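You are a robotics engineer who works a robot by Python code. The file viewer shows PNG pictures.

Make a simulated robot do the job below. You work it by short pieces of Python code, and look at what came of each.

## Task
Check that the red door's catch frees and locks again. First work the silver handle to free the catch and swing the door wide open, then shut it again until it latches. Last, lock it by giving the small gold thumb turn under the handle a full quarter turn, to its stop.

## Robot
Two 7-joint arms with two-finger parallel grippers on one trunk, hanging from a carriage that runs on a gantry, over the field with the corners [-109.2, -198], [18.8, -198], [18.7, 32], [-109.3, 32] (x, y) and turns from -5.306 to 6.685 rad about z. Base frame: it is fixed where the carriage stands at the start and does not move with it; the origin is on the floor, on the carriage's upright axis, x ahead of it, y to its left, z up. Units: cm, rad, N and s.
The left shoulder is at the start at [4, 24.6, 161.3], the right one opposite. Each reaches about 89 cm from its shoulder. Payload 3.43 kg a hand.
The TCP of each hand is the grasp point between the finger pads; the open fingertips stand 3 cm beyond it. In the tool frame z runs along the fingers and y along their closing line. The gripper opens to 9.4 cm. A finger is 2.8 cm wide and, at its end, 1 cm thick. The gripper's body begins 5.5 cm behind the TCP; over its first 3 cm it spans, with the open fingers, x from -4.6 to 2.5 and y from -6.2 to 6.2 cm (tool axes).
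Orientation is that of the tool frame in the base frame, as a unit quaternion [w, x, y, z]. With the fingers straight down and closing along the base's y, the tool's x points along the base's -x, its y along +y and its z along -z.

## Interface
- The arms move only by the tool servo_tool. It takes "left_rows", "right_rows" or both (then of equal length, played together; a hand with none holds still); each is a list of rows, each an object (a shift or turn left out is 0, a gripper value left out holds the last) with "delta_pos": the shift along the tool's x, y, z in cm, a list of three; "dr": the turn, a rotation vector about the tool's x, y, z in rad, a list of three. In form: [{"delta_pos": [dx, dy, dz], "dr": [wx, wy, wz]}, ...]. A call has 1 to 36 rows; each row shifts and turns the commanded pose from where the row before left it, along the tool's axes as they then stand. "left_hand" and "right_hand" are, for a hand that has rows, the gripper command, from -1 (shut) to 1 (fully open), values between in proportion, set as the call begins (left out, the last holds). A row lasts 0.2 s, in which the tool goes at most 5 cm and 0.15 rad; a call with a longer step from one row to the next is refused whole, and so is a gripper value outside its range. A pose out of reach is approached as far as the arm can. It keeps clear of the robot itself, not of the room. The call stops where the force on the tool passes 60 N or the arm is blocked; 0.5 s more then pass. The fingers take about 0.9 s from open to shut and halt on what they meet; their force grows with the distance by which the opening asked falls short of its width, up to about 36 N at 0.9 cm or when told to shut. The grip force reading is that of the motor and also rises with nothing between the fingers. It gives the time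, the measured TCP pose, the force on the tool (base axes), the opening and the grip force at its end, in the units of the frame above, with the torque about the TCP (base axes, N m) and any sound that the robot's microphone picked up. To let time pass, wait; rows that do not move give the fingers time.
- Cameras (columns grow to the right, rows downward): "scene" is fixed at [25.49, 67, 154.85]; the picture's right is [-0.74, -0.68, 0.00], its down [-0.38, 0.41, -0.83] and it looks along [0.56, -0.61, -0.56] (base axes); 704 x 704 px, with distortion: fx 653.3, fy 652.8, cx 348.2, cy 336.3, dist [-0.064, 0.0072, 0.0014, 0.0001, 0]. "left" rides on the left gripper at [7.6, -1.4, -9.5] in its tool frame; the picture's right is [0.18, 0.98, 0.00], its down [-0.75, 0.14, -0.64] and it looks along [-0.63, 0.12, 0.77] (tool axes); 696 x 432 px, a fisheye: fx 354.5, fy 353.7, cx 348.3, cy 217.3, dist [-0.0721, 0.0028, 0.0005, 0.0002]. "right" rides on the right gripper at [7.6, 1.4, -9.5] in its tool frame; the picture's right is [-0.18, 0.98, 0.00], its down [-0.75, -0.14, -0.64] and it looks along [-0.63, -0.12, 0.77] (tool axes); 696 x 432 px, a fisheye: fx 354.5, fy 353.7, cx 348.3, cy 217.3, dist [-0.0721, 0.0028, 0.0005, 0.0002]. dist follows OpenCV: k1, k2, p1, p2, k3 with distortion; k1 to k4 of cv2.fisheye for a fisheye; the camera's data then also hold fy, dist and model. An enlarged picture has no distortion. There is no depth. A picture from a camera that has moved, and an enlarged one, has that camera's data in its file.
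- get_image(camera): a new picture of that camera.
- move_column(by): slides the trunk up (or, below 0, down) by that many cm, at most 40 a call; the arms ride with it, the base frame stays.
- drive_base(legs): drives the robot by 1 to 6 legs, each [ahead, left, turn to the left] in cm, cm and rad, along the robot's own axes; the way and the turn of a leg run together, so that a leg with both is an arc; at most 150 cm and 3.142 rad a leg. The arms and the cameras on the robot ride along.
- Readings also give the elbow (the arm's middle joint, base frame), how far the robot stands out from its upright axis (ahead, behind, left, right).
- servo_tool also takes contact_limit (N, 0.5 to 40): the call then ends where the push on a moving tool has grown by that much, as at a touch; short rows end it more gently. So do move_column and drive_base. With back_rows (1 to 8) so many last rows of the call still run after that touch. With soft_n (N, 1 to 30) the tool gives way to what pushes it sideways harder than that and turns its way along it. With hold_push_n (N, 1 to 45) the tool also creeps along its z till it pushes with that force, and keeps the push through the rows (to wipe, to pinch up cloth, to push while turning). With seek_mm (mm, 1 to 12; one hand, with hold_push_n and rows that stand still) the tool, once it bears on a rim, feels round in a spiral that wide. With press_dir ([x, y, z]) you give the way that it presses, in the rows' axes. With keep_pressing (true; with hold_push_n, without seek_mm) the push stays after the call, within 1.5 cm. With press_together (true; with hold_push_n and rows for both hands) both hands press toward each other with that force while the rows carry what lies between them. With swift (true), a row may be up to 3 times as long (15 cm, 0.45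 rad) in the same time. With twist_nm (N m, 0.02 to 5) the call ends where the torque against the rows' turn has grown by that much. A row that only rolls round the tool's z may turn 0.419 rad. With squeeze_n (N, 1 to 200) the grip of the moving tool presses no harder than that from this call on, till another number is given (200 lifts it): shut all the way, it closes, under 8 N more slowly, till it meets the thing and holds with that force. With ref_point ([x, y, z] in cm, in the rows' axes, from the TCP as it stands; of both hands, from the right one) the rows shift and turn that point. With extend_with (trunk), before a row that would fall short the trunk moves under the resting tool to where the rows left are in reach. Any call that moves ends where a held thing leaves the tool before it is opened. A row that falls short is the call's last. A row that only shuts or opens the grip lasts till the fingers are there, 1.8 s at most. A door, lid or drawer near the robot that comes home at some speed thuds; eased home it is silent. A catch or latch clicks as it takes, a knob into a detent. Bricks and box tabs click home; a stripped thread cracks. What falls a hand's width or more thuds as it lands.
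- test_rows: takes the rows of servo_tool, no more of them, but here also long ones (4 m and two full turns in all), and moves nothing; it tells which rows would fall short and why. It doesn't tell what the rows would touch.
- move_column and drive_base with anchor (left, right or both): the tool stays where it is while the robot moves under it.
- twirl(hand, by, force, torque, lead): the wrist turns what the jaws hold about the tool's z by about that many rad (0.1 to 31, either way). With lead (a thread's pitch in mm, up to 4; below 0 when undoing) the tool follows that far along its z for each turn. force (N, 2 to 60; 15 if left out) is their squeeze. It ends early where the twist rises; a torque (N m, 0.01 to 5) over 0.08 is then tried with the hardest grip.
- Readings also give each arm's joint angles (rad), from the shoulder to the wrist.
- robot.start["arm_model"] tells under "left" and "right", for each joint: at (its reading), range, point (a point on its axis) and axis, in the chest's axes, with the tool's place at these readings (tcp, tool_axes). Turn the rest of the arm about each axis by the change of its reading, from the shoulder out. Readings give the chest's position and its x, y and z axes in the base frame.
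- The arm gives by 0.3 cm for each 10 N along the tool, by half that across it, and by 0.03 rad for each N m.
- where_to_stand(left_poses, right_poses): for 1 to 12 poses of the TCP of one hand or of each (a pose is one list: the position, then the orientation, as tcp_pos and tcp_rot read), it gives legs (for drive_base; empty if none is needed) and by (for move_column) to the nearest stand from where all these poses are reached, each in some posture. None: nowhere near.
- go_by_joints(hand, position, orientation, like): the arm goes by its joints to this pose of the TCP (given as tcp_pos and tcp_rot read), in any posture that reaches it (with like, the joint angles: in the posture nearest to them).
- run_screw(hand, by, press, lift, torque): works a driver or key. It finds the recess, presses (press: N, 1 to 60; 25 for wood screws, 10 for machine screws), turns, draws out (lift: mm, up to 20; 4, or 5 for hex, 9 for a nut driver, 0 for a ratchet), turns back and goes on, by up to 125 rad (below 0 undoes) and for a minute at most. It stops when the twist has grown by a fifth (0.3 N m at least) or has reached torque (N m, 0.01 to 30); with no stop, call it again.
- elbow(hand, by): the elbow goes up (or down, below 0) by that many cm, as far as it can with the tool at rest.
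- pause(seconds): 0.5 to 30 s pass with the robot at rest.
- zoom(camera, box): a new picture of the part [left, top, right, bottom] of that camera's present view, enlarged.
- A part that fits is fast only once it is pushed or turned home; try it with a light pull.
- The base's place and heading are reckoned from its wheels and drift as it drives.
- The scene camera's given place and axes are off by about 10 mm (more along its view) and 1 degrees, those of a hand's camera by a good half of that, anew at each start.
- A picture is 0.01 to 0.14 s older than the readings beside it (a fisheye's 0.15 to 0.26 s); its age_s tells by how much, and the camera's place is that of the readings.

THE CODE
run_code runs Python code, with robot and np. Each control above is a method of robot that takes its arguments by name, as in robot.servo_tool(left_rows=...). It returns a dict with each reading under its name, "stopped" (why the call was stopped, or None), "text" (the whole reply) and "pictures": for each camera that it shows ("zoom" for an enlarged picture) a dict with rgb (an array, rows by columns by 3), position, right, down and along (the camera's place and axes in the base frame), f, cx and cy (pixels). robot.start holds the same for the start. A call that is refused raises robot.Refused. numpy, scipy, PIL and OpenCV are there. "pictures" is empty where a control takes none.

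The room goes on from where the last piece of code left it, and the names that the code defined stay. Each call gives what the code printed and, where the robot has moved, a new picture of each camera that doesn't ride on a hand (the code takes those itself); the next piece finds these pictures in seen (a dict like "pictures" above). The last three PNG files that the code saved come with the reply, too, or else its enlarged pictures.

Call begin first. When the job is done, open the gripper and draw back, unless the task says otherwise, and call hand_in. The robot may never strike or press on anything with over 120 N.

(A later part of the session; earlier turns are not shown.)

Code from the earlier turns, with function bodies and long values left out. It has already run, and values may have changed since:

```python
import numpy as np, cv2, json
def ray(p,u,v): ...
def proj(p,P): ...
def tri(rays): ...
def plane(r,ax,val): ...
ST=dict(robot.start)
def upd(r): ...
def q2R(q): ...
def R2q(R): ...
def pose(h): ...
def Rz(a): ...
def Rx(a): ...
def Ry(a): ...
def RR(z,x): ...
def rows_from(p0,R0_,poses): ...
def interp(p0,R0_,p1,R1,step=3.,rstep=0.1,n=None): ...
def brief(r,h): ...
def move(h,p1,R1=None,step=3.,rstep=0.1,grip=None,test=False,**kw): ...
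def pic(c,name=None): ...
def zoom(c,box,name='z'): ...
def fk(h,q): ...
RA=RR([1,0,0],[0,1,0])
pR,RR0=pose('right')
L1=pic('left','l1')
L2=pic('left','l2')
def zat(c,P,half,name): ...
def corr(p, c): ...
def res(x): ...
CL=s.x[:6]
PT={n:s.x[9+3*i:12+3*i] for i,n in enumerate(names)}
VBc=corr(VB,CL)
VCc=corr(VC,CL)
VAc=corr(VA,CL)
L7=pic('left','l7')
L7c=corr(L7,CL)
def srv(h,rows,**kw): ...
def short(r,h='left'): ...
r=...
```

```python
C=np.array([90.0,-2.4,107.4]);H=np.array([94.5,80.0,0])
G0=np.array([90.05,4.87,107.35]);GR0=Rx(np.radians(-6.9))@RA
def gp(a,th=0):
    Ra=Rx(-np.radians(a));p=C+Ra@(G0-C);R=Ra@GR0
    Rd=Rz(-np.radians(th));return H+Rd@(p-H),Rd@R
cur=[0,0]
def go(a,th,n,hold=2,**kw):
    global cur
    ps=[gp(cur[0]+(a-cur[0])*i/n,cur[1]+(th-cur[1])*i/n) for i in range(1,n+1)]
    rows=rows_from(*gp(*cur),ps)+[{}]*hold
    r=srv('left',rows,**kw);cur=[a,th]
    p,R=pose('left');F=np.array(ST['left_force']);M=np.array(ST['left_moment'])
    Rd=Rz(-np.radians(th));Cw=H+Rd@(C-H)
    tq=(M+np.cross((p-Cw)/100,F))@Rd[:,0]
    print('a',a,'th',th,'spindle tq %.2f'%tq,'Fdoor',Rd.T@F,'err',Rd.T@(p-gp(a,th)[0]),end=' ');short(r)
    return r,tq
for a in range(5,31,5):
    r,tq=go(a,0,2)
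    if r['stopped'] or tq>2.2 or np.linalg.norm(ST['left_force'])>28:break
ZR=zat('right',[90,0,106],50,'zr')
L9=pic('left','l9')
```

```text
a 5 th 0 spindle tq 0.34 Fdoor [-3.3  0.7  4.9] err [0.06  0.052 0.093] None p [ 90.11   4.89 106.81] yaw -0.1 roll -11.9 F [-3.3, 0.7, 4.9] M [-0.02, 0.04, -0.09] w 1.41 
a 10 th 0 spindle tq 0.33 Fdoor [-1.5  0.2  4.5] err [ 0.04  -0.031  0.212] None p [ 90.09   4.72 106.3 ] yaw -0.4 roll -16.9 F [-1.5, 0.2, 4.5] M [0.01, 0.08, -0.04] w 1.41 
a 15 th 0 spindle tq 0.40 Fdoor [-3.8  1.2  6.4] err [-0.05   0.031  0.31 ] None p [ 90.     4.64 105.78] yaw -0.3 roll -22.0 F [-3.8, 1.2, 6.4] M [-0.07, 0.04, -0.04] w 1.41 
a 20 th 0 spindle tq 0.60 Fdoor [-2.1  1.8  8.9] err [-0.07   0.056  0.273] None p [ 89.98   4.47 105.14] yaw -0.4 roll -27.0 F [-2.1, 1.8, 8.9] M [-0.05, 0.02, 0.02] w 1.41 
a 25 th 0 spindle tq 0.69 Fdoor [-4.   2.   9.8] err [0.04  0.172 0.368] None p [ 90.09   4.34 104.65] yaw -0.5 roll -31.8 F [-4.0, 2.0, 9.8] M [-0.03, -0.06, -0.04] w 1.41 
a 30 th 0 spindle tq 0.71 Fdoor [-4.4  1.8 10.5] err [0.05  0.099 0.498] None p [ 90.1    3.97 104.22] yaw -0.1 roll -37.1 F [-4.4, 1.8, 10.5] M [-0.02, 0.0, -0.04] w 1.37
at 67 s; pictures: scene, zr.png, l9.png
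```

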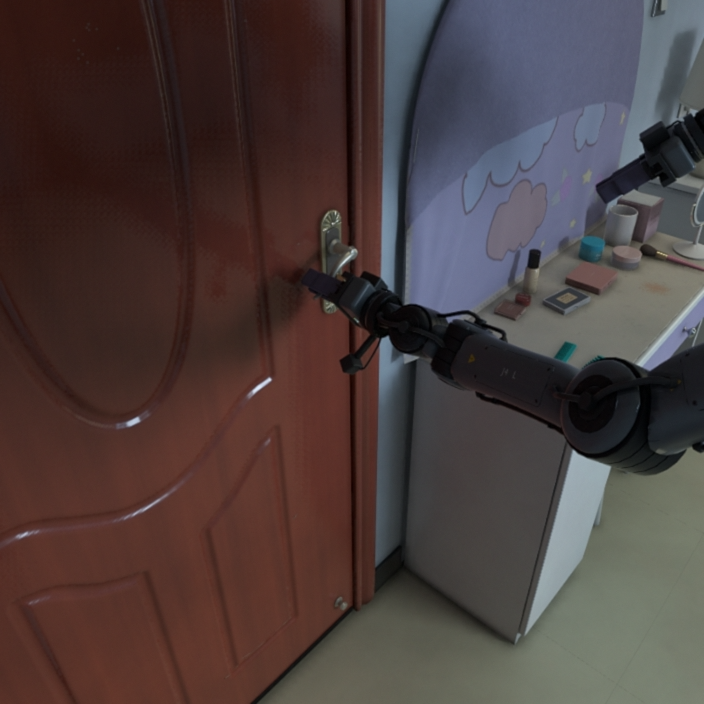

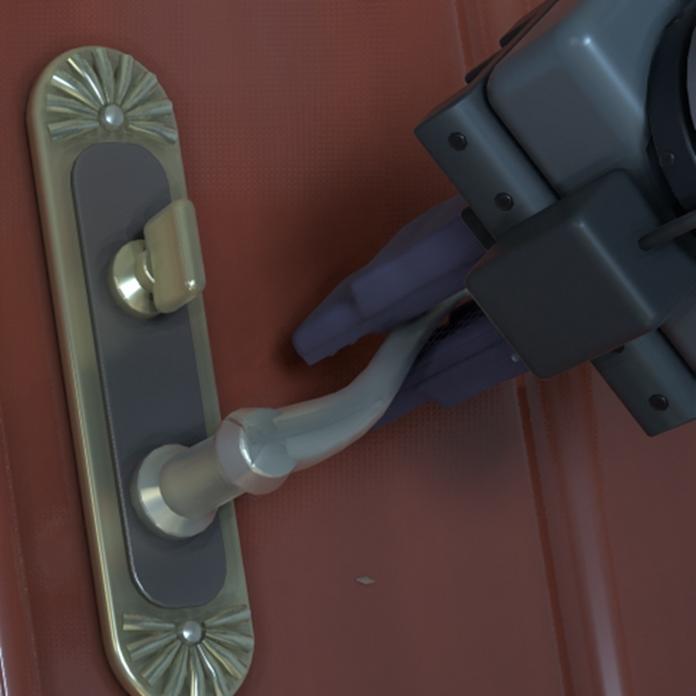

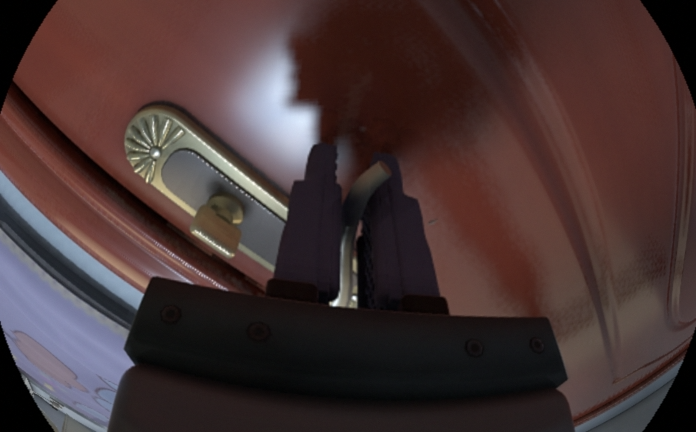

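```python
prev=0.71
for a in range(33,52,3):
    r,tq=go(a,0,1)
    if r['stopped'] or tq>prev+0.22 or tq>1.5 or np.linalg.norm(ST['left_force'])>25:break
    prev=tq
ZR=zat('right',[90,0,106],50,'zr')
```

```text
a 33 th 0 spindle tq 0.64 Fdoor [-5.   2.4 10.5] err [0.04  0.14  0.351] None p [ 90.09   3.81 103.75] yaw -0.3 roll -39.9 F [-5.0, 2.4, 10.5] M [-0.1, 0.01, -0.06] w 1.37 
a 36 th 0 spindle tq 0.79 Fdoor [-5.7  2.9 12.1] err [-0.07   0.188  0.424] None p [ 89.98   3.64 103.51] yaw -0.4 roll -42.7 F [-5.7, 2.9, 12.1] M [-0.05, 0.06, -0.03] w 1.37 
a 39 th 0 spindle tq 0.81 Fdoor [-5.2  3.9 11. ] err [-0.04   0.162  0.564] None p [ 90.01   3.38 103.35] yaw -0.4 roll -45.6 F [-5.2, 3.9, 11.0] M [0.02, -0.14, -0.12] w 1.37 
a 42 th 0 spindle tq 0.85 Fdoor [-4.4  4.3 12.4] err [-0.06   0.241  0.452] None p [ 89.99   3.21 102.95] yaw -0.3 roll -48.8 F [-4.4, 4.3, 12.4] M [-0.04, -0.01, -0.11] w 1.37 
a 45 th 0 spindle tq 0.83 Fdoor [-3.9  3.1 10.3] err [0.02  0.205 0.406] None p [ 90.07   2.91 102.63] yaw -0.3 roll -51.6 F [-3.9, 3.1, 10.3] M [0.14, -0.07, -0.03] w 1.37 ['heard: thud']
a 48 th 0 spindle tq 2.25 Fdoor [-7.8  7.2 18.2] err [0.02  0.473 0.656] None p [ 90.07   2.9  102.62] yaw -0.1 roll -53.1 F [-7.8, 7.2, 18.2] M [0.94, 0.07, -0.02] w 1.4
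at 71 s; pictures: scene, zr.png
```

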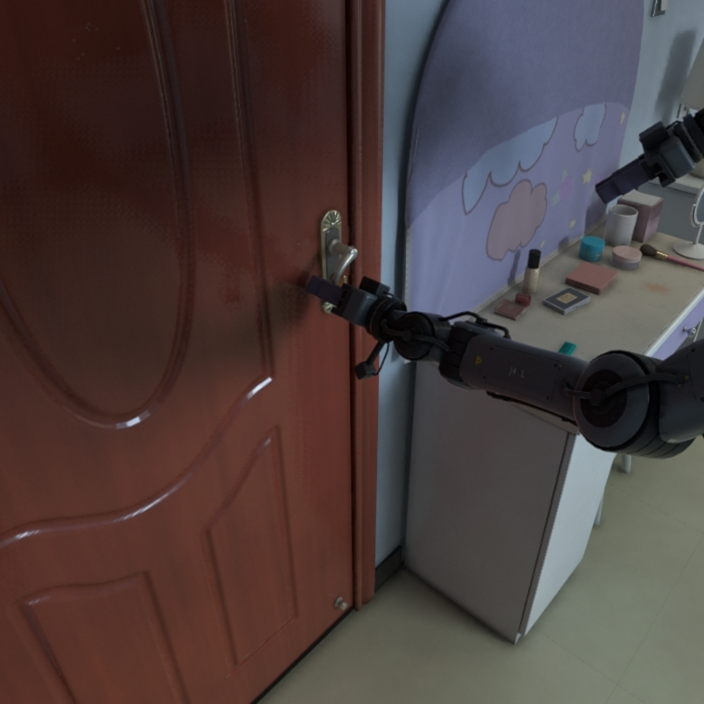

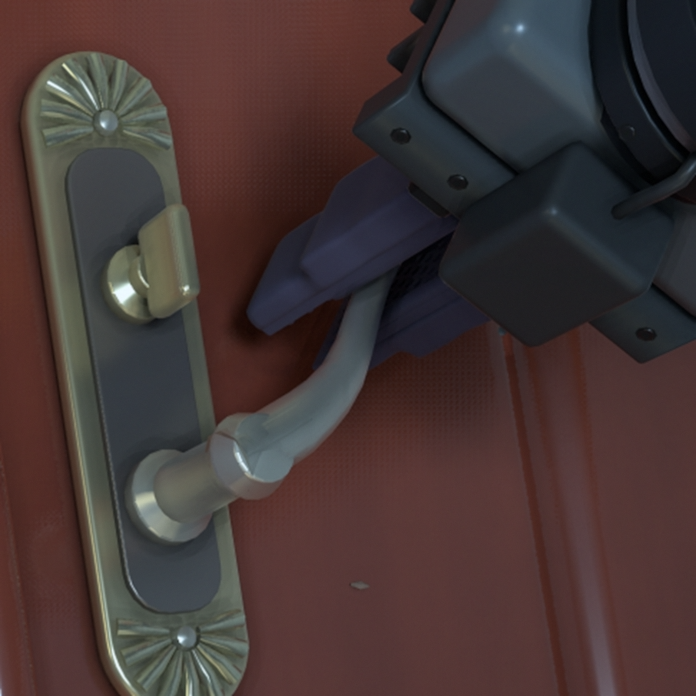

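```python
r,tq=go(44.5,0,1)
for th in (0.3,0.7,1.5,3,5):
    r,tq=go(44.5,th,3)
    if r['stopped'] or abs(ST['left_force'][0])>18 or abs(ST['left_force'][1])>20:break
ZR=zat('right',[88,-2,106],70,'zr')
```

```text
a 44.5 th 0 spindle tq 0.84 Fdoor [-4.1  3.2 12. ] err [0.02  0.21  0.411] None p [ 90.07   2.96 102.68] yaw -0.2 roll -51.3 F [-4.1, 3.2, 12.0] M [0.05, -0.06, -0.09] w 1.37 
a 44.5 th 0.3 spindle tq 0.88 Fdoor [-0.718  3.496  9.9  ] err [0.243 0.267 0.571] None p [ 89.89   3.04 102.84] yaw -0.2 roll -51.0 F [-0.7, 3.5, 9.9] M [0.18, -0.04, -0.17] w 1.37 
a 44.5 th 0.7 spindle tq 0.87 Fdoor [-0.228  2.297 11.4  ] err [0.161 0.232 0.461] None p [ 89.27   3.04 102.73] yaw -0.6 roll -51.2 F [-0.2, 2.3, 11.4] M [0.15, 0.08, -0.02] w 1.37 
a 44.5 th 1.5 spindle tq 0.81 Fdoor [-0.478  2.989  9.1  ] err [0.216 0.192 0.561] None p [ 88.25   3.08 102.83] yaw -1.7 roll -50.8 F [-0.4, 3.0, 9.1] M [0.19, 0.15, 0.08] w 1.37 
a 44.5 th 3 spindle tq 0.94 Fdoor [ 0.058  2.707 10.6  ] err [0.173 0.27  0.441] None p [ 86.2    3.35 102.71] yaw -3.0 roll -51.1 F [0.2, 2.7, 10.6] M [0.24, 0.11, 0.16] w 1.37 
a 44.5 th 5 spindle tq 0.88 Fdoor [ 0.133  1.919 10.   ] err [0.27  0.192 0.461] None p [ 83.62   3.6  102.73] yaw -4.8 roll -51.1 F [0.3, 1.9, 10.0] M [0.26, 0.09, 0.14] w 1.37
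at 78 s; pictures: scene, zr.png
```

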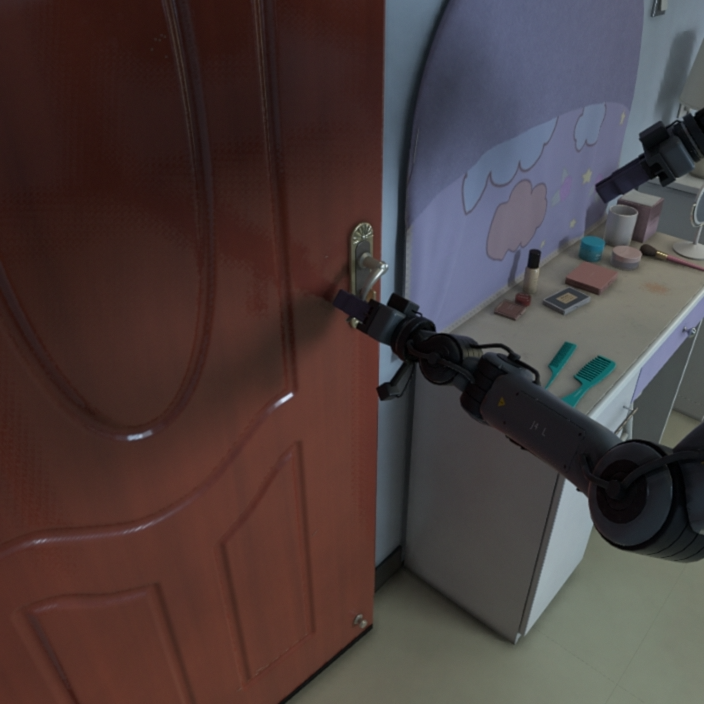

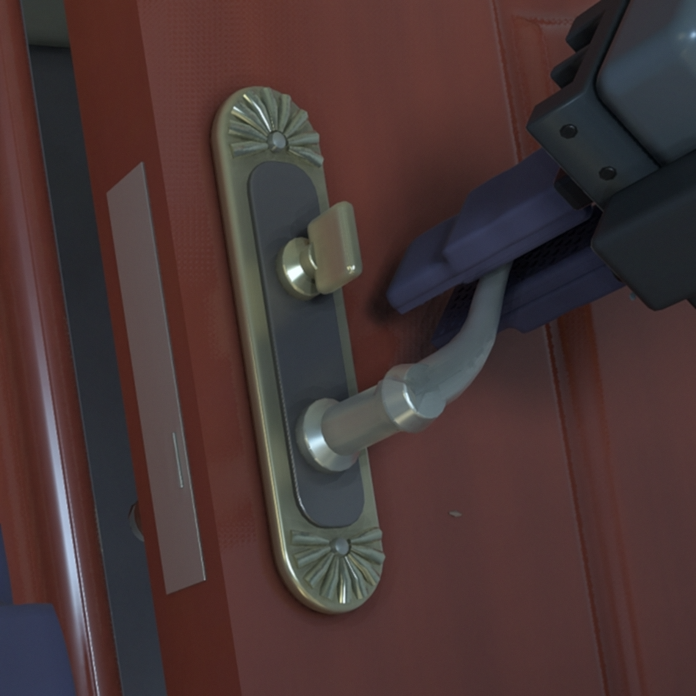

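```python
r,tq=go(44.5,10,6)
r,tq=go(20,10,6)
r,tq=go(2,10,6)
ZR=zat('right',gp(0,10)[0]+[0,-6,0],80,'zr')
ps=[gp(2,t) for t in range(12,64,2)]
print(robot.test_rows(left_rows=rows_from(*gp(*cur),ps))['text'])
for lo,hi in((10,62),(20,62),(30,62)):
    P=[list(map(float,gp(2,t)[0]))+R2q(gp(2,t)[1]) for t in np.linspace(lo,hi,8)]
    print(lo,hi,robot.where_to_stand(left_poses=P)['text'])
```

```text
a 44.5 th 10 spindle tq 0.81 Fdoor [0.081 0.116 9.7  ] err [0.234 0.268 0.401] None p [ 76.98   4.92 102.67] yaw -10.0 roll -51.0 F [0.1, 0.1, 9.7] M [0.29, 0.03, 0.28] w 1.37 
a 20 th 10 spindle tq 0.55 Fdoor [-0.544  0.209  8.8  ] err [0.214 0.042 0.423] None p [ 77.21   6.34 105.29] yaw -9.9 roll -27.1 F [-0.5, 0.3, 8.8] M [-0.06, 0.02, -0.04] w 1.38 
a 2 th 10 spindle tq 0.19 Fdoor [-0.608 -1.732  5.5  ] err [ 0.123 -0.068  0.314] None p [ 77.18   6.69 107.41] yaw -10.1 roll -9.3 F [-0.9, -1.6, 5.5] M [-0.21, 0.02, 0.0] w 1.38 
left hand would fall short: row 24, 25, 26 (row 24: joint 1, 6 at its end (1 is at the shoulder); short by 0.9 cm and 0.017 rad; another posture of the arm reaches the last pose; with extend_with the robot looks for a place from which the rows are in reach)
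10 62 legs: [[0.0, 7.5, 0.0]]
by: 0.0
20 62 legs: [[0.0, 7.5, 0.0]]
by: 0.0
30 62 legs: [[0.0, 7.5, 0.0]]
by: 0.0
at 83 s; pictures: scene, zr.png
```

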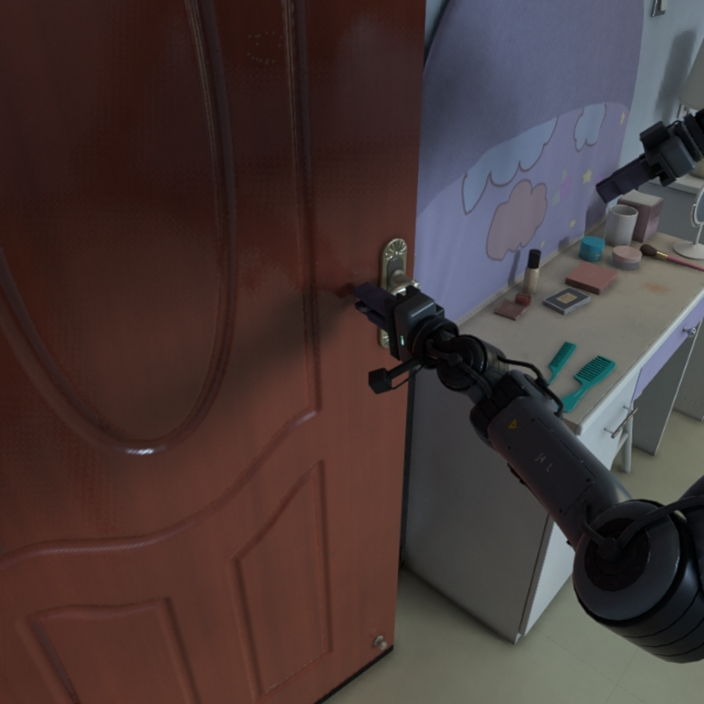

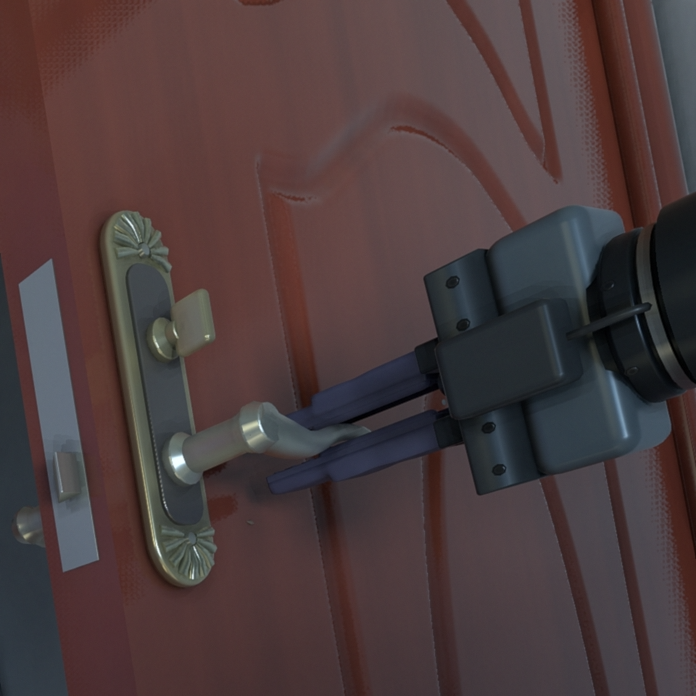

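```python
for th in (15,20,25):
    r,tq=go(2,th,6)
    print('   elbow',ST['left_elbow'],ST['left_joint angles'])
    if r['stopped'] or np.linalg.norm(ST['left_force'][:2])>14:break
R4=pic('right','r4');L10=pic('left','l10')
```

```text
a 2 th 15 spindle tq 0.27 Fdoor [ 1.099 -3.329  5.1  ] err [ 0.062 -0.02   0.394] None p [ 70.81   8.54 107.49] yaw -15.1 roll -9.3 F [0.2, -3.5, 5.1] M [-0.1, 0.01, -0.02] w 1.38 
   elbow [24.84, 34.48, 114.53] [0.283, 0.777, -0.923, 1.784, 0.546, -0.195, -0.703]
a 2 th 20 spindle tq 0.26 Fdoor [ 0.377 -3.375  5.4  ] err [ 0.063 -0.027  0.154] None p [ 64.67  10.87 107.25] yaw -20.2 roll -9.4 F [-0.8, -3.3, 5.4] M [-0.16, -0.08, 0.04] w 1.38 
   elbow [20.95, 38.8, 118.07] [0.148, 0.958, -0.92, 1.927, 0.585, -0.094, -0.653]
a 2 th 25 spindle tq 0.25 Fdoor [ 0.392 -2.024  4.3  ] err [ 0.219 -0.123  0.224] None p [ 58.86  13.58 107.32] yaw -25.0 roll -9.3 F [-0.5, -2.0, 4.3] M [-0.07, -0.03, -0.04] w 1.38 
   elbow [18.4, 42.17, 122.89] [0.03, 1.15, -0.949, 2.023, 0.672, 0.035, -0.592]
at 89 s; pictures: scene, r4.png, l10.png
```

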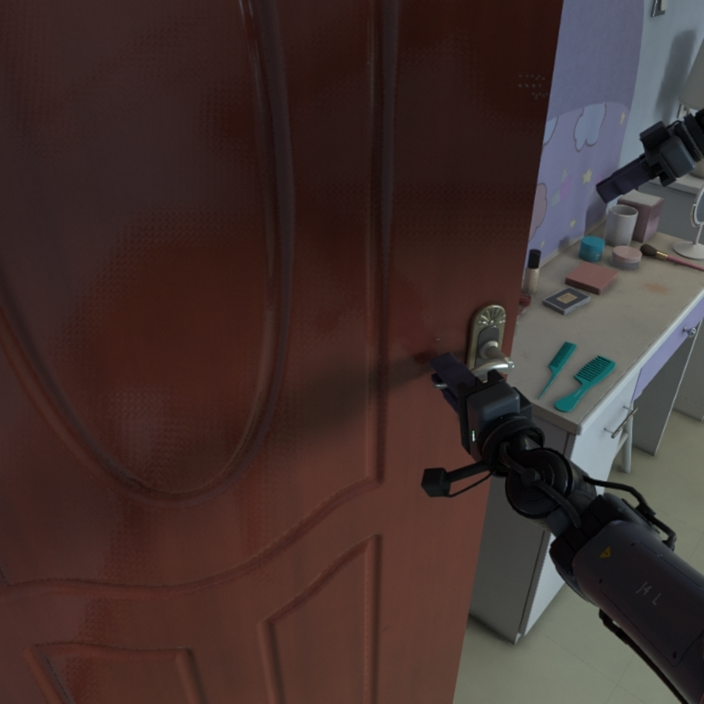

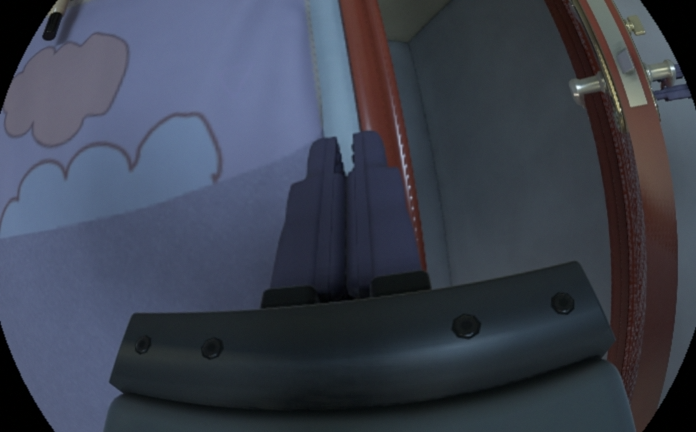

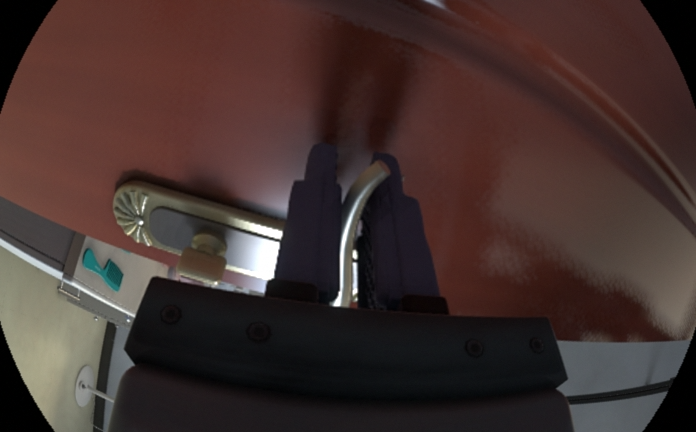

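```python
r=upd(robot.drive_base(legs=[[-11,6,0]],anchor='left'));short(r);print(ST['left_elbow'],ST['left_joint angles'],ST['robot x, y, heading'])
if not r['stopped'] and np.linalg.norm(ST['left_force'])<16:
    r=upd(robot.drive_base(legs=[[-11,6,0]],anchor='left'));short(r);print(ST['left_elbow'],ST['left_joint angles'],ST['robot x, y, heading'])
print(gp(*cur)[0]);brief(r,'right')
L10=pic('left','l10')
```

```text
None p [ 58.79  13.74 107.36] yaw -25.0 roll -9.3 F [-1.8, 0.4, 5.9] M [-0.12, -0.04, -0.09] w 1.38 
[13.99, 42.39, 116.83] [0.3, 0.852, -0.93, 1.778, 0.419, -0.049, -0.614] [0.74, -6.14, 0.0]
None p [ 58.72  13.81 107.35] yaw -25.1 roll -9.2 F [-0.3, -1.5, -1.2] M [-0.06, -0.06, -0.03] w 1.38 
[11.38, 40.06, 114.59] [0.548, 0.546, -0.942, 1.403, 0.271, -0.021, -0.628] [-10.16, 0.31, 0.003]
[ 58.713  13.784 107.096]
right stop: None p [ 37.94 -17.97 119.05] z [ 0.677  0.325 -0.661] x [-0.593 -0.292 -0.751] F [0.4, -0.1, 1.0] M [0.02, -0.02, -0.02] w 0.48 g 0.1
   q [0.613, 0.843, -0.442, 2.327, -1.386, -0.705, 1.939] elb [10.05, -49.43, 121.44] base [-10.16, 0.31, 0.003] chest [-10.07, 0.03, 139.24]
at 95 s; pictures: scene, l10.png
```

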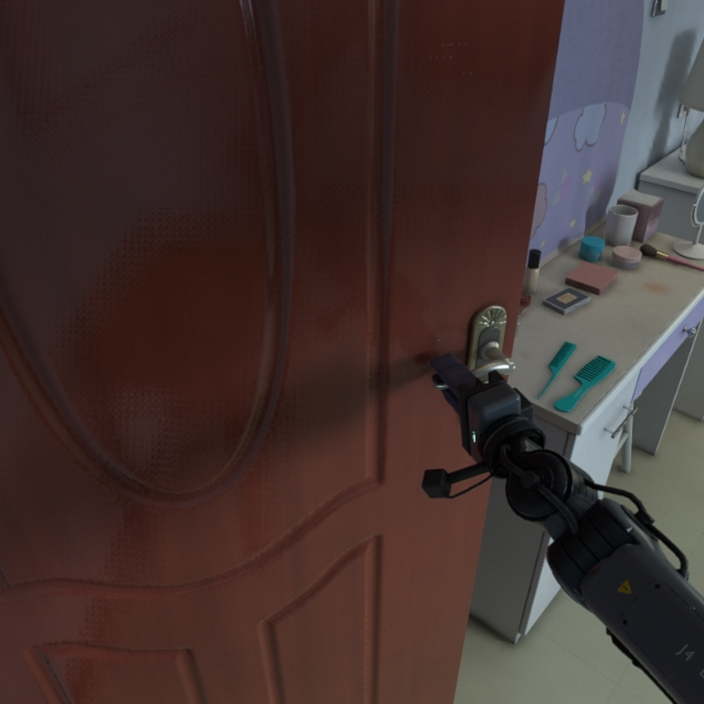

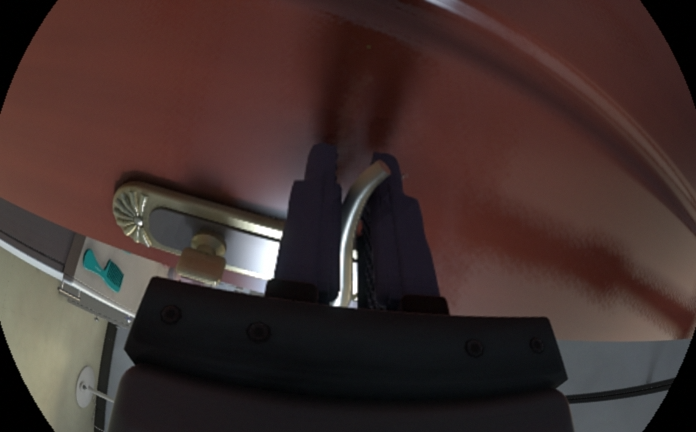

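```python
for th in (32,39,45):
    r,tq=go(2,th,8)
    print('   elbow',ST['left_elbow'],ST['left_joint angles'])
    if r['stopped'] or np.linalg.norm(ST['left_force'][:2])>14:break
else:
    r=upd(robot.drive_base(legs=[[-14,4,0]],anchor='left'));short(r);print(ST['left_elbow'],ST['left_joint angles'],ST['robot x, y, heading'])
brief(r,'right')
L10=pic('left','l10')
for tp,tr in (([18,5,108],Rz(1.3)@RR0),([18,0,108],Rz(1.2)@Ry(-0.2)@RR0)):
    move('right',tp,tr,test=True)
```

```text
a 2 th 32 spindle tq -0.19 Fdoor [0.7   0.201 0.3  ] err [0.029 0.066 0.204] None p [ 50.97  18.68 107.3 ] yaw -32.2 roll -9.4 F [0.7, -0.2, 0.3] M [-0.17, 0.12, -0.05] w 1.38 
   elbow [5.48, 47.5, 116.9] [0.4, 0.808, -0.916, 1.649, 0.251, 0.08, -0.559]
a 2 th 39 spindle tq -0.21 Fdoor [ 0.003  2.062 -0.3  ] err [0.082 0.094 0.324] None p [ 43.88  24.43 107.42] yaw -38.9 roll -9.1 F [1.3, 1.6, -0.3] M [-0.14, 0.12, 0.01] w 1.38 
   elbow [0.3, 52.82, 121.63] [0.244, 1.058, -0.881, 1.778, 0.295, 0.276, -0.473]
a 2 th 45 spindle tq -0.04 Fdoor [ 0.354  1.485 -0.7  ] err [0.002 0.077 0.404] None p [ 38.28  30.07 107.5 ] yaw -44.9 roll -9.2 F [1.3, 0.8, -0.7] M [0.05, 0.03, 0.08] w 1.38 
   elbow [-2.62, 56.01, 126.56] [0.103, 1.246, -0.857, 1.796, 0.398, 0.497, -0.379]
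None p [ 38.21  30.34 107.4 ] yaw -45.0 roll -9.3 F [2.2, 2.5, -0.4] M [0.0, 0.09, -0.11] w 1.38 
[-7.73, 53.9, 120.46] [0.497, 0.908, -0.895, 1.422, 0.052, 0.508, -0.445] [-24.04, 4.22, 0.0]
right stop: None p [ 23.96 -13.9  118.9 ] z [ 0.676  0.327 -0.661] x [-0.592 -0.292 -0.751] F [0.2, 0.3, 0.0] M [0.01, -0.03, 0.0] w 0.48 g 0.0
   q [0.611, 0.843, -0.442, 2.327, -1.386, -0.707, 1.939] elb [-4.1, -45.15, 121.69] base [-24.04, 4.22, 0.0] chest [-24.07, 3.97, 139.28]
every row is in reach
every row is in reach
at 105 s; pictures: scene, l10.png
```

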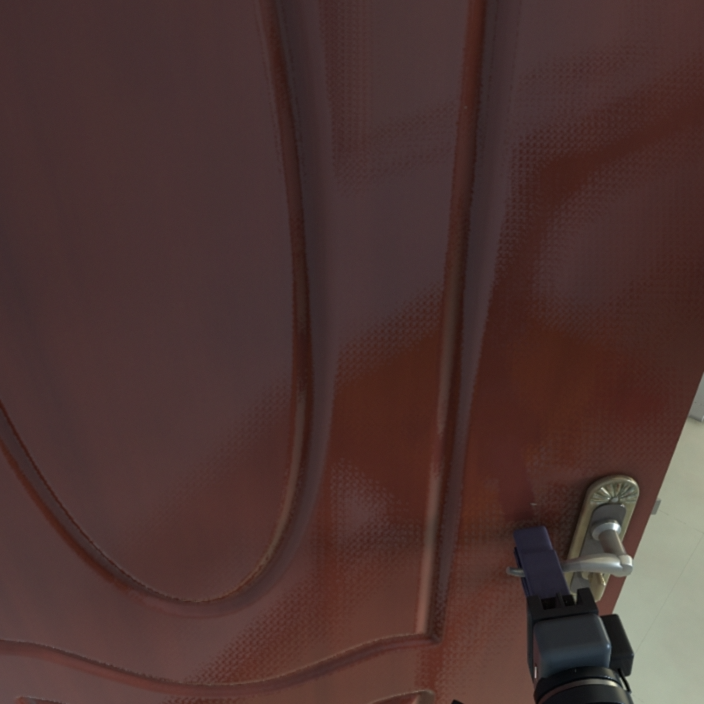

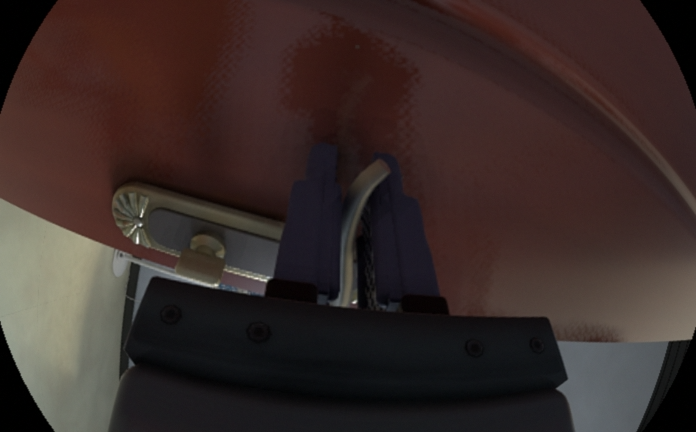

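```python
tr=Rz(1.3)@Ry(-0.35)@RR0
t=move('right',[14,6,105],tr,test=True)
if 'every row' in t['text']:
    move('right',[14,6,105],tr,grip=1.0)
R5=pic('right','r5');short(ST|{'text':''})
```

```text
every row is in reach
right stop: None p [ 13.93   6.03 105.09] z [ 0.095  0.327 -0.94 ] x [-0.248 -0.907 -0.341] F [-0.3, 0.0, -0.7] M [0.02, 0.01, 0.02] w 9.4 g 0.1
   q [1.264, 0.41, -1.525, 1.974, -1.25, -0.363, 1.719] elb [11.16, -31.23, 129.71] base [-24.04, 4.22, 0.0] chest [-24.07, 3.96, 139.33]
   >> right joints allow a turn about the tool's z of: [1.222, -5.061]
None p [ 38.21  30.34 107.4 ] yaw -44.9 roll -9.3 F [0.2, 0.3, 0.7] M [0.01, 0.05, -0.06] w 1.38 ['']
at 108 s; pictures: scene, r5.png
```

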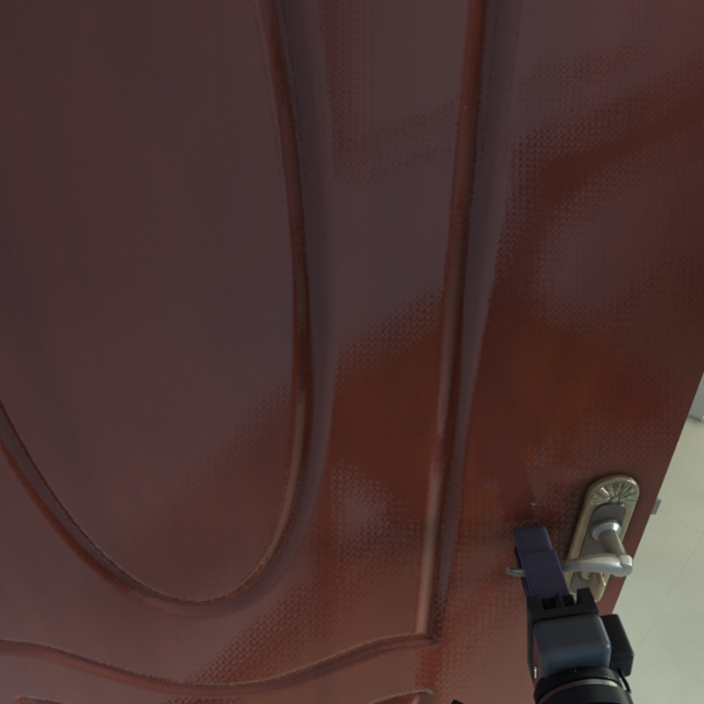

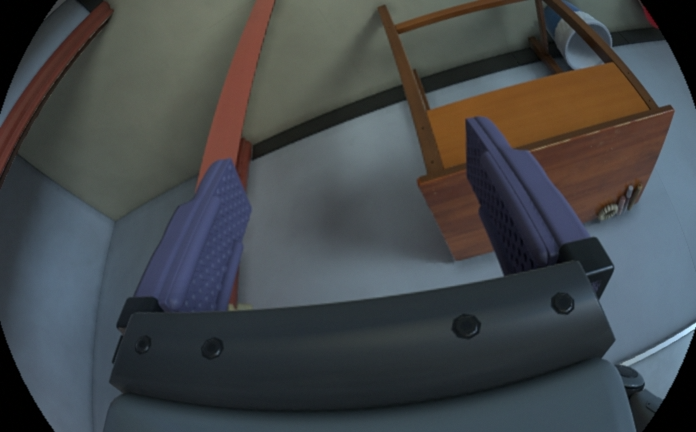

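```python
L1c=corr(L1,CL);L2c=corr(L2,CL)
ZT=zoom('right',[380,130,480,230],'zt')
P,e=tri([ray(L1c,530,50),ray(L2c,443,173),ray(R5,418,182)]);print('corner',P,e)
P2,e=tri([ray(L1c,522,239),ray(L2c,295,282),ray(R5,455,260)]);print('back corner',P2,e)
print('leg',plane(ray(R5,381,8),2,0),plane(ray(L1c,436,13),2,0))
d=P-H;print('radius',np.hypot(d[0],d[1]),'angle',np.degrees(np.arctan2(-d[0],-d[1])))
for uv in [(276,0),(256,0),(243,130)]:
    for z in (0,30,60):print(uv,z,plane(ray(R5,*uv),2,z))
for th in (45,55,60,63,65):
    print(th,H+Rz(-np.radians(th))@(np.array([95.4,-6.8,0])-H))
```

```text
corner [18.268 45.596 76.426] [0.12, 0.64, 0.74]
back corner [17.873 82.145 78.211] [0.59, 0.76, 0.2]
leg [15.865 50.677  0.   ] [15.181 49.081  0.   ]
radius 83.63622548567956 angle 65.7099881637922
(276, 0) 0 [45.057 30.887  0.   ]
(276, 0) 30 [35.538 21.581 30.   ]
(276, 0) 60 [26.018 12.274 60.   ]
(256, 0) 0 [50.62  27.045  0.   ]
(256, 0) 30 [39.601 18.774 30.   ]
(256, 0) 60 [28.582 10.504 60.   ]
(243, 130) 0 [92.705 77.012  0.   ]
(243, 130) 30 [70.339 55.27  30.   ]
(243, 130) 60 [47.973 33.528 60.   ]
45 [33.76  17.987  0.   ]
55 [23.914 29.476  0.   ]
60 [19.779 35.821  0.   ]
63 [17.569 39.792  0.   ]
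65 [16.213 42.501  0.   ]
at 108 s; pictures: zt.png
```

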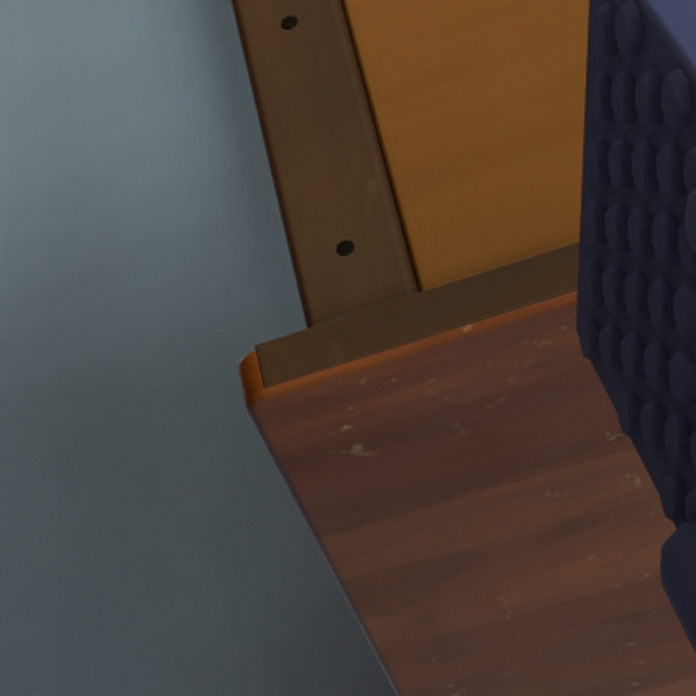

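```python
ps=[gp(2,t) for t in range(46,66,1)]
print(robot.test_rows(left_rows=rows_from(*gp(*cur),ps))['text'])
for th in (52,58):
    r,tq=go(2,th,8)
    print('   elbow',ST['left_elbow'],ST['left_joint angles'],ST['stands out'])
    if r['stopped'] or np.linalg.norm(ST['left_force'][:2])>14:break
R6=pic('right','r6')
ZT=zoom('right',[320,100,480,260],'zt')
```

```text
every row is in reach
a 2 th 52 spindle tq -0.07 Fdoor [ 1.281  4.076 -0.9  ] err [-0.258  0.338  0.214] None p [ 32.66  37.66 107.31] yaw -52.0 roll -9.5 F [4.0, 1.5, -0.9] M [-0.09, -0.07, 0.08] w 1.38 
   elbow [-11.25, 57.22, 123.58] [0.398, 1.077, -0.855, 1.414, 0.065, 0.778, -0.389] [59.9, 9.4, 60.9, 41.3]
a 2 th 58 spindle tq -0.33 Fdoor [ 1.017  9.741 -3.9  ] err [-0.381  0.282  0.314] None p [ 28.46  44.43 107.41] yaw -57.6 roll -9.3 F [8.8, 4.3, -3.9] M [-0.11, -0.03, 0.04] w 1.38 
   elbow [-12.88, 58.7, 125.57] [0.347, 1.166, -0.834, 1.307, 0.07, 1.049, -0.361] [55.7, 9.4, 62.5, 41.3]
at 112 s; pictures: scene, r6.png, zt.png
```

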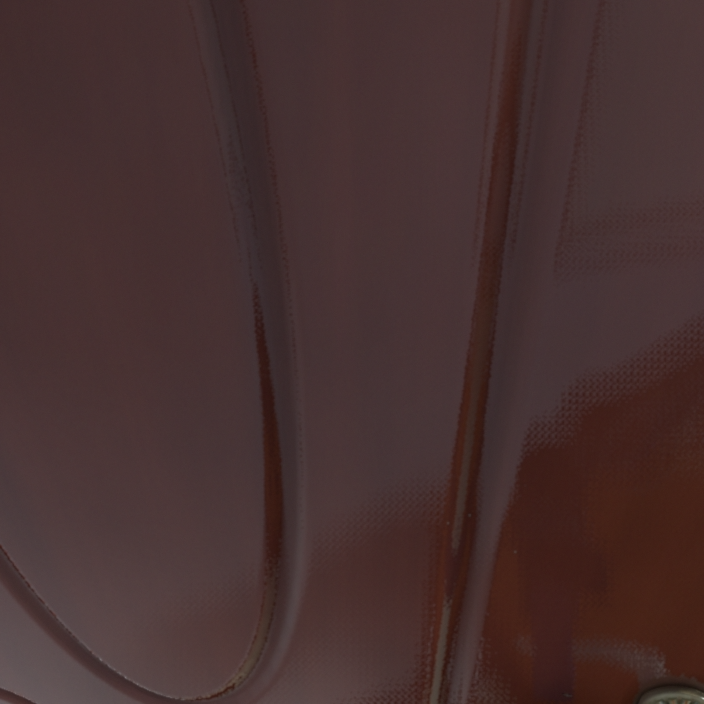

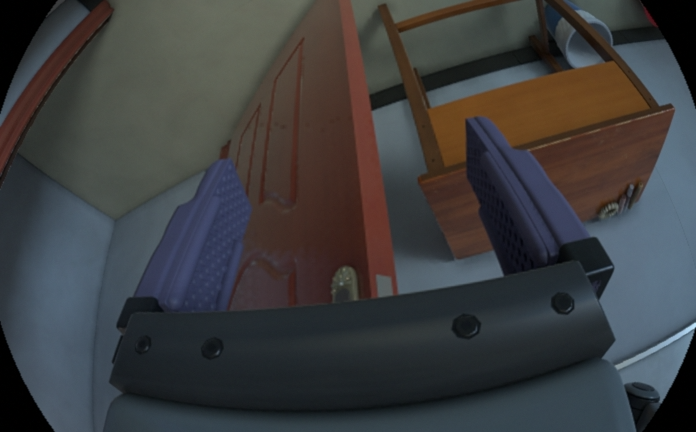

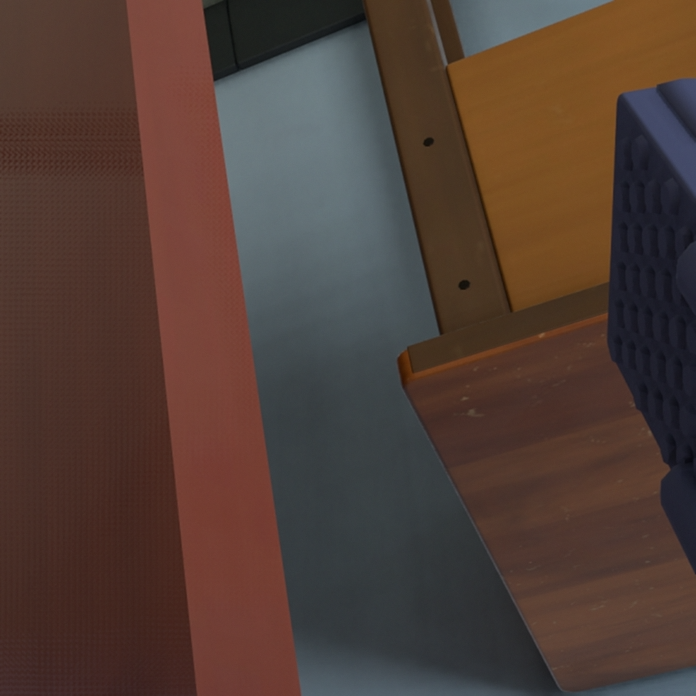

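```python
def az(p,uv):
    o,d=ray(p,*uv);return np.degrees(np.arctan2(d[1],d[0]))
def azp(p,P):
    d=np.array(P)-p['position'];return np.degrees(np.arctan2(d[1],d[0]))
print('edge az',az(ZT,(203,0)),az(ZT,(300,696)),'model',azp(ZT,H+Rz(-np.radians(58))@(np.array([95.4,-6.8,0])-H)),'corner',az(ZT,(400,375)),azp(ZT,P))
r=srv('left',[{'delta_pos':[0.3,0,0]},{},{}]);short(r)
for th in (61,63):
    r,tq=go(2,th,6,contact_limit=8)
    print('   elbow',ST['left_elbow'],ST['left_joint angles'],ST['stands out'])
    if r['stopped'] or np.linalg.norm(ST['left_force'][:2])>14:break
R6=pic('right','r6')
ZT=zoom('right',[340,110,480,250],'zt')
```

```text
edge az 73.5993260963826 73.83223226584798 model 72.5342794956894 corner 80.663762197528 80.24922132991045
None p [ 28.44  44.45 107.41] yaw -58.2 roll -9.3 F [-0.3, 0.6, 2.9] M [0.05, 0.01, 0.07] w 1.38 
a 2 th 61 spindle tq 0.12 Fdoor [-0.536  2.127  2.3  ] err [-0.431  0.448  0.314] None p [ 26.81  48.06 107.41] yaw -60.9 roll -9.4 F [1.6, 1.5, 2.3] M [-0.14, -0.01, -0.09] w 1.38 
   elbow [-13.08, 59.1, 126.22] [0.363, 1.182, -0.846, 1.204, 0.049, 1.21, -0.363] [54.5, 9.4, 66.5, 41.3]
a 2 th 63 spindle tq 0.18 Fdoor [0.188 1.251 3.   ] err [-0.268  0.391  0.364] None p [ 25.76  50.27 107.46] yaw -63.1 roll -9.4 F [1.2, 0.4, 3.0] M [-0.02, 0.04, -0.06] w 1.38 
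   elbow [-12.63, 59.04, 126.3] [0.401, 1.185, -0.881, 1.121, 0.028, 1.318, -0.375] [54.0, 9.4, 69.1, 41.3]
at 117 s; pictures: scene, r6.png, zt.png
```

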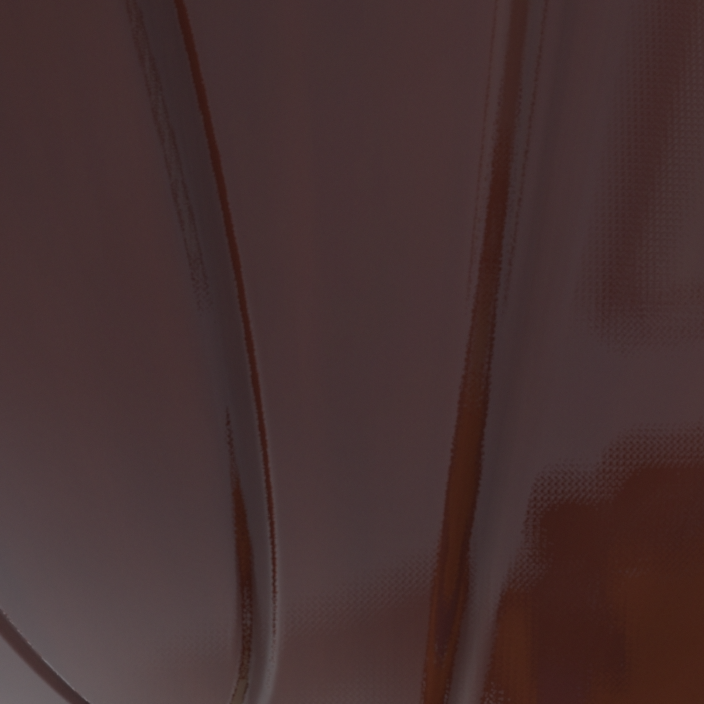

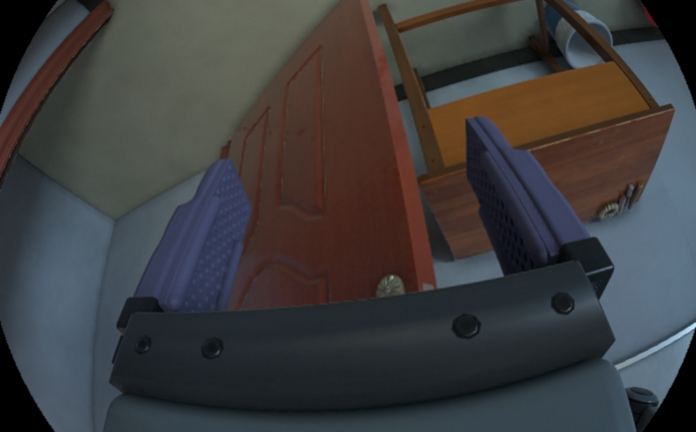

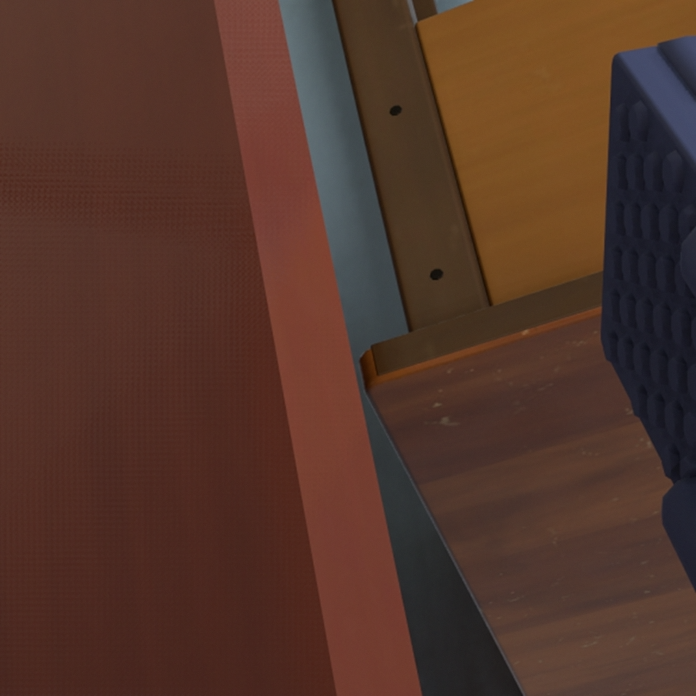

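```python
tr=Rz(0.7)@Ry(-0.2)@RR0
t=move('right',[1,24,98],tr,test=True)
if 'every row' in t['text']:
    move('right',[1,24,98],tr)
R7=pic('right','r7')
ZT2=zat('right',P,60,'zt')
```

```text
every row is in reach
right stop: None p [ 0.88 23.99 98.03] z [ 0.153  0.126 -0.98 ] x [-0.748 -0.633 -0.198] F [0.4, -0.4, -0.6] M [-0.01, -0.01, -0.01] w 9.4 g 0.0
   q [1.279, -0.391, -1.847, 1.534, -1.33, -0.452, 2.787] elb [8.6, -4.78, 129.7] base [-24.04, 4.22, 0.0] chest [-24.06, 4.04, 139.11]
   >> right joints allow a turn about the tool's z of: [0.175, -5.76]
at 119 s; pictures: scene, r7.png, zt.png
```

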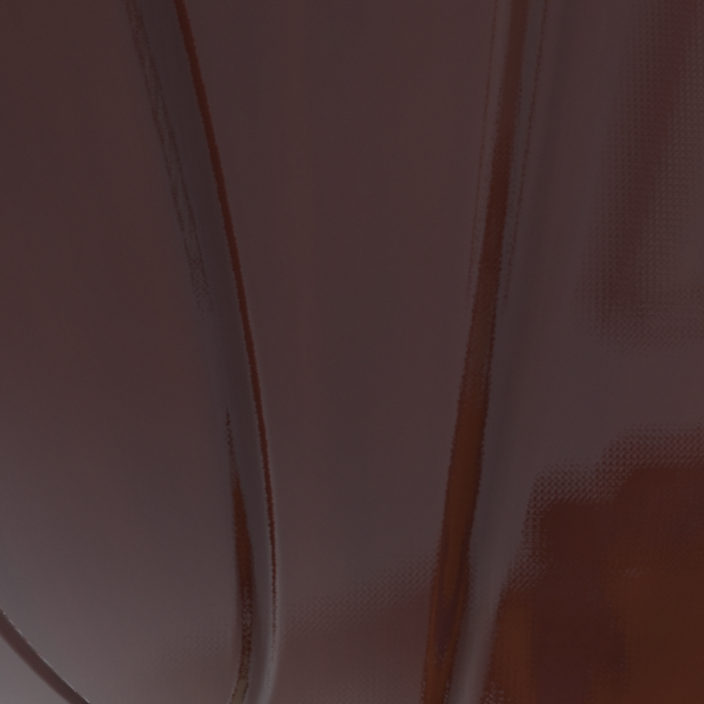

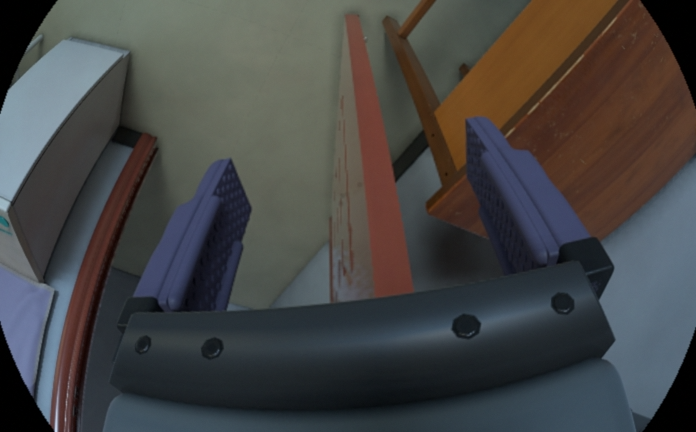

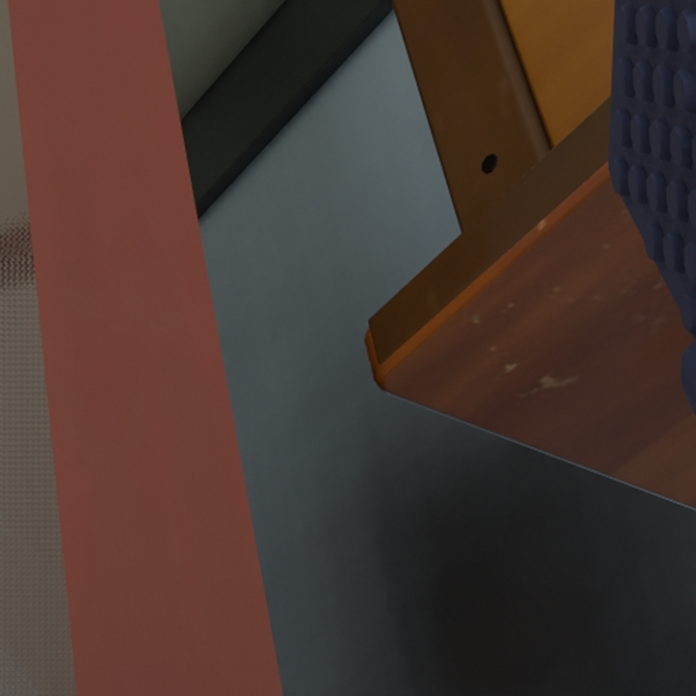

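```python
def x2(p1,uv1,p2,uv2):
    o1,d1=ray(p1,*uv1);o2,d2=ray(p2,*uv2)
    t=np.linalg.solve(np.array([d1[:2],-d2[:2]]).T,(o2-o1)[:2]);return (o1+t[0]*d1)[:2]
E=x2(ZT,(352,375),ZT2,(230,385));K,e=tri([ray(ZT,367,388),ray(ZT2,380,388)])
print('edge',E,'corner',K,e)
n=Rz(-np.radians(63.2))@np.array([-1,0,0]);u=Rz(-np.radians(63.2))@np.array([0,-1,0])
print('gap',(K[:2]-E)@n[:2],'along',(K[:2]-E)@u[:2])
```

```text
edge [17.447 41.529] corner [17.871 46.669 77.27 ] [0.02, 0.02]
gap 4.3974208972043085 along -2.6955309786813015
at 119 s; pictures: none, as the robot has not moved
```

```python
r,tq=go(2,65,8,contact_limit=5)
r=upd(robot.pause(seconds=1.5));short(r)
R8=pic('right','r8')
ZT3=zat('right',P,60,'zt')
```

```text
a 2 th 65 spindle tq 0.15 Fdoor [1.322 4.018 2.6  ] err [0.337 0.513 0.324] stopped in row 8 (left hand): the force on the tool changed by as much as was asked; the commanded pose now lies on the row's line, as far along as the tool got p [ 25.13  52.19 107.42] yaw -64.4 roll -9.5 F [4.2, 0.5, 2.6] M [0.05, 0.08, 0.04] w 1.38 ["stopped in row 8 (left hand): the force on the tool changed by as much as was asked; the commanded pose now lies on the row's line, as far along as the tool got"]
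None p [ 25.13  52.2  107.42] yaw -64.5 roll -9.4 F [3.7, 1.9, 2.1] M [-0.02, 0.11, -0.01] w 1.38
at 122 s; pictures: scene, r8.png, zt.png
```

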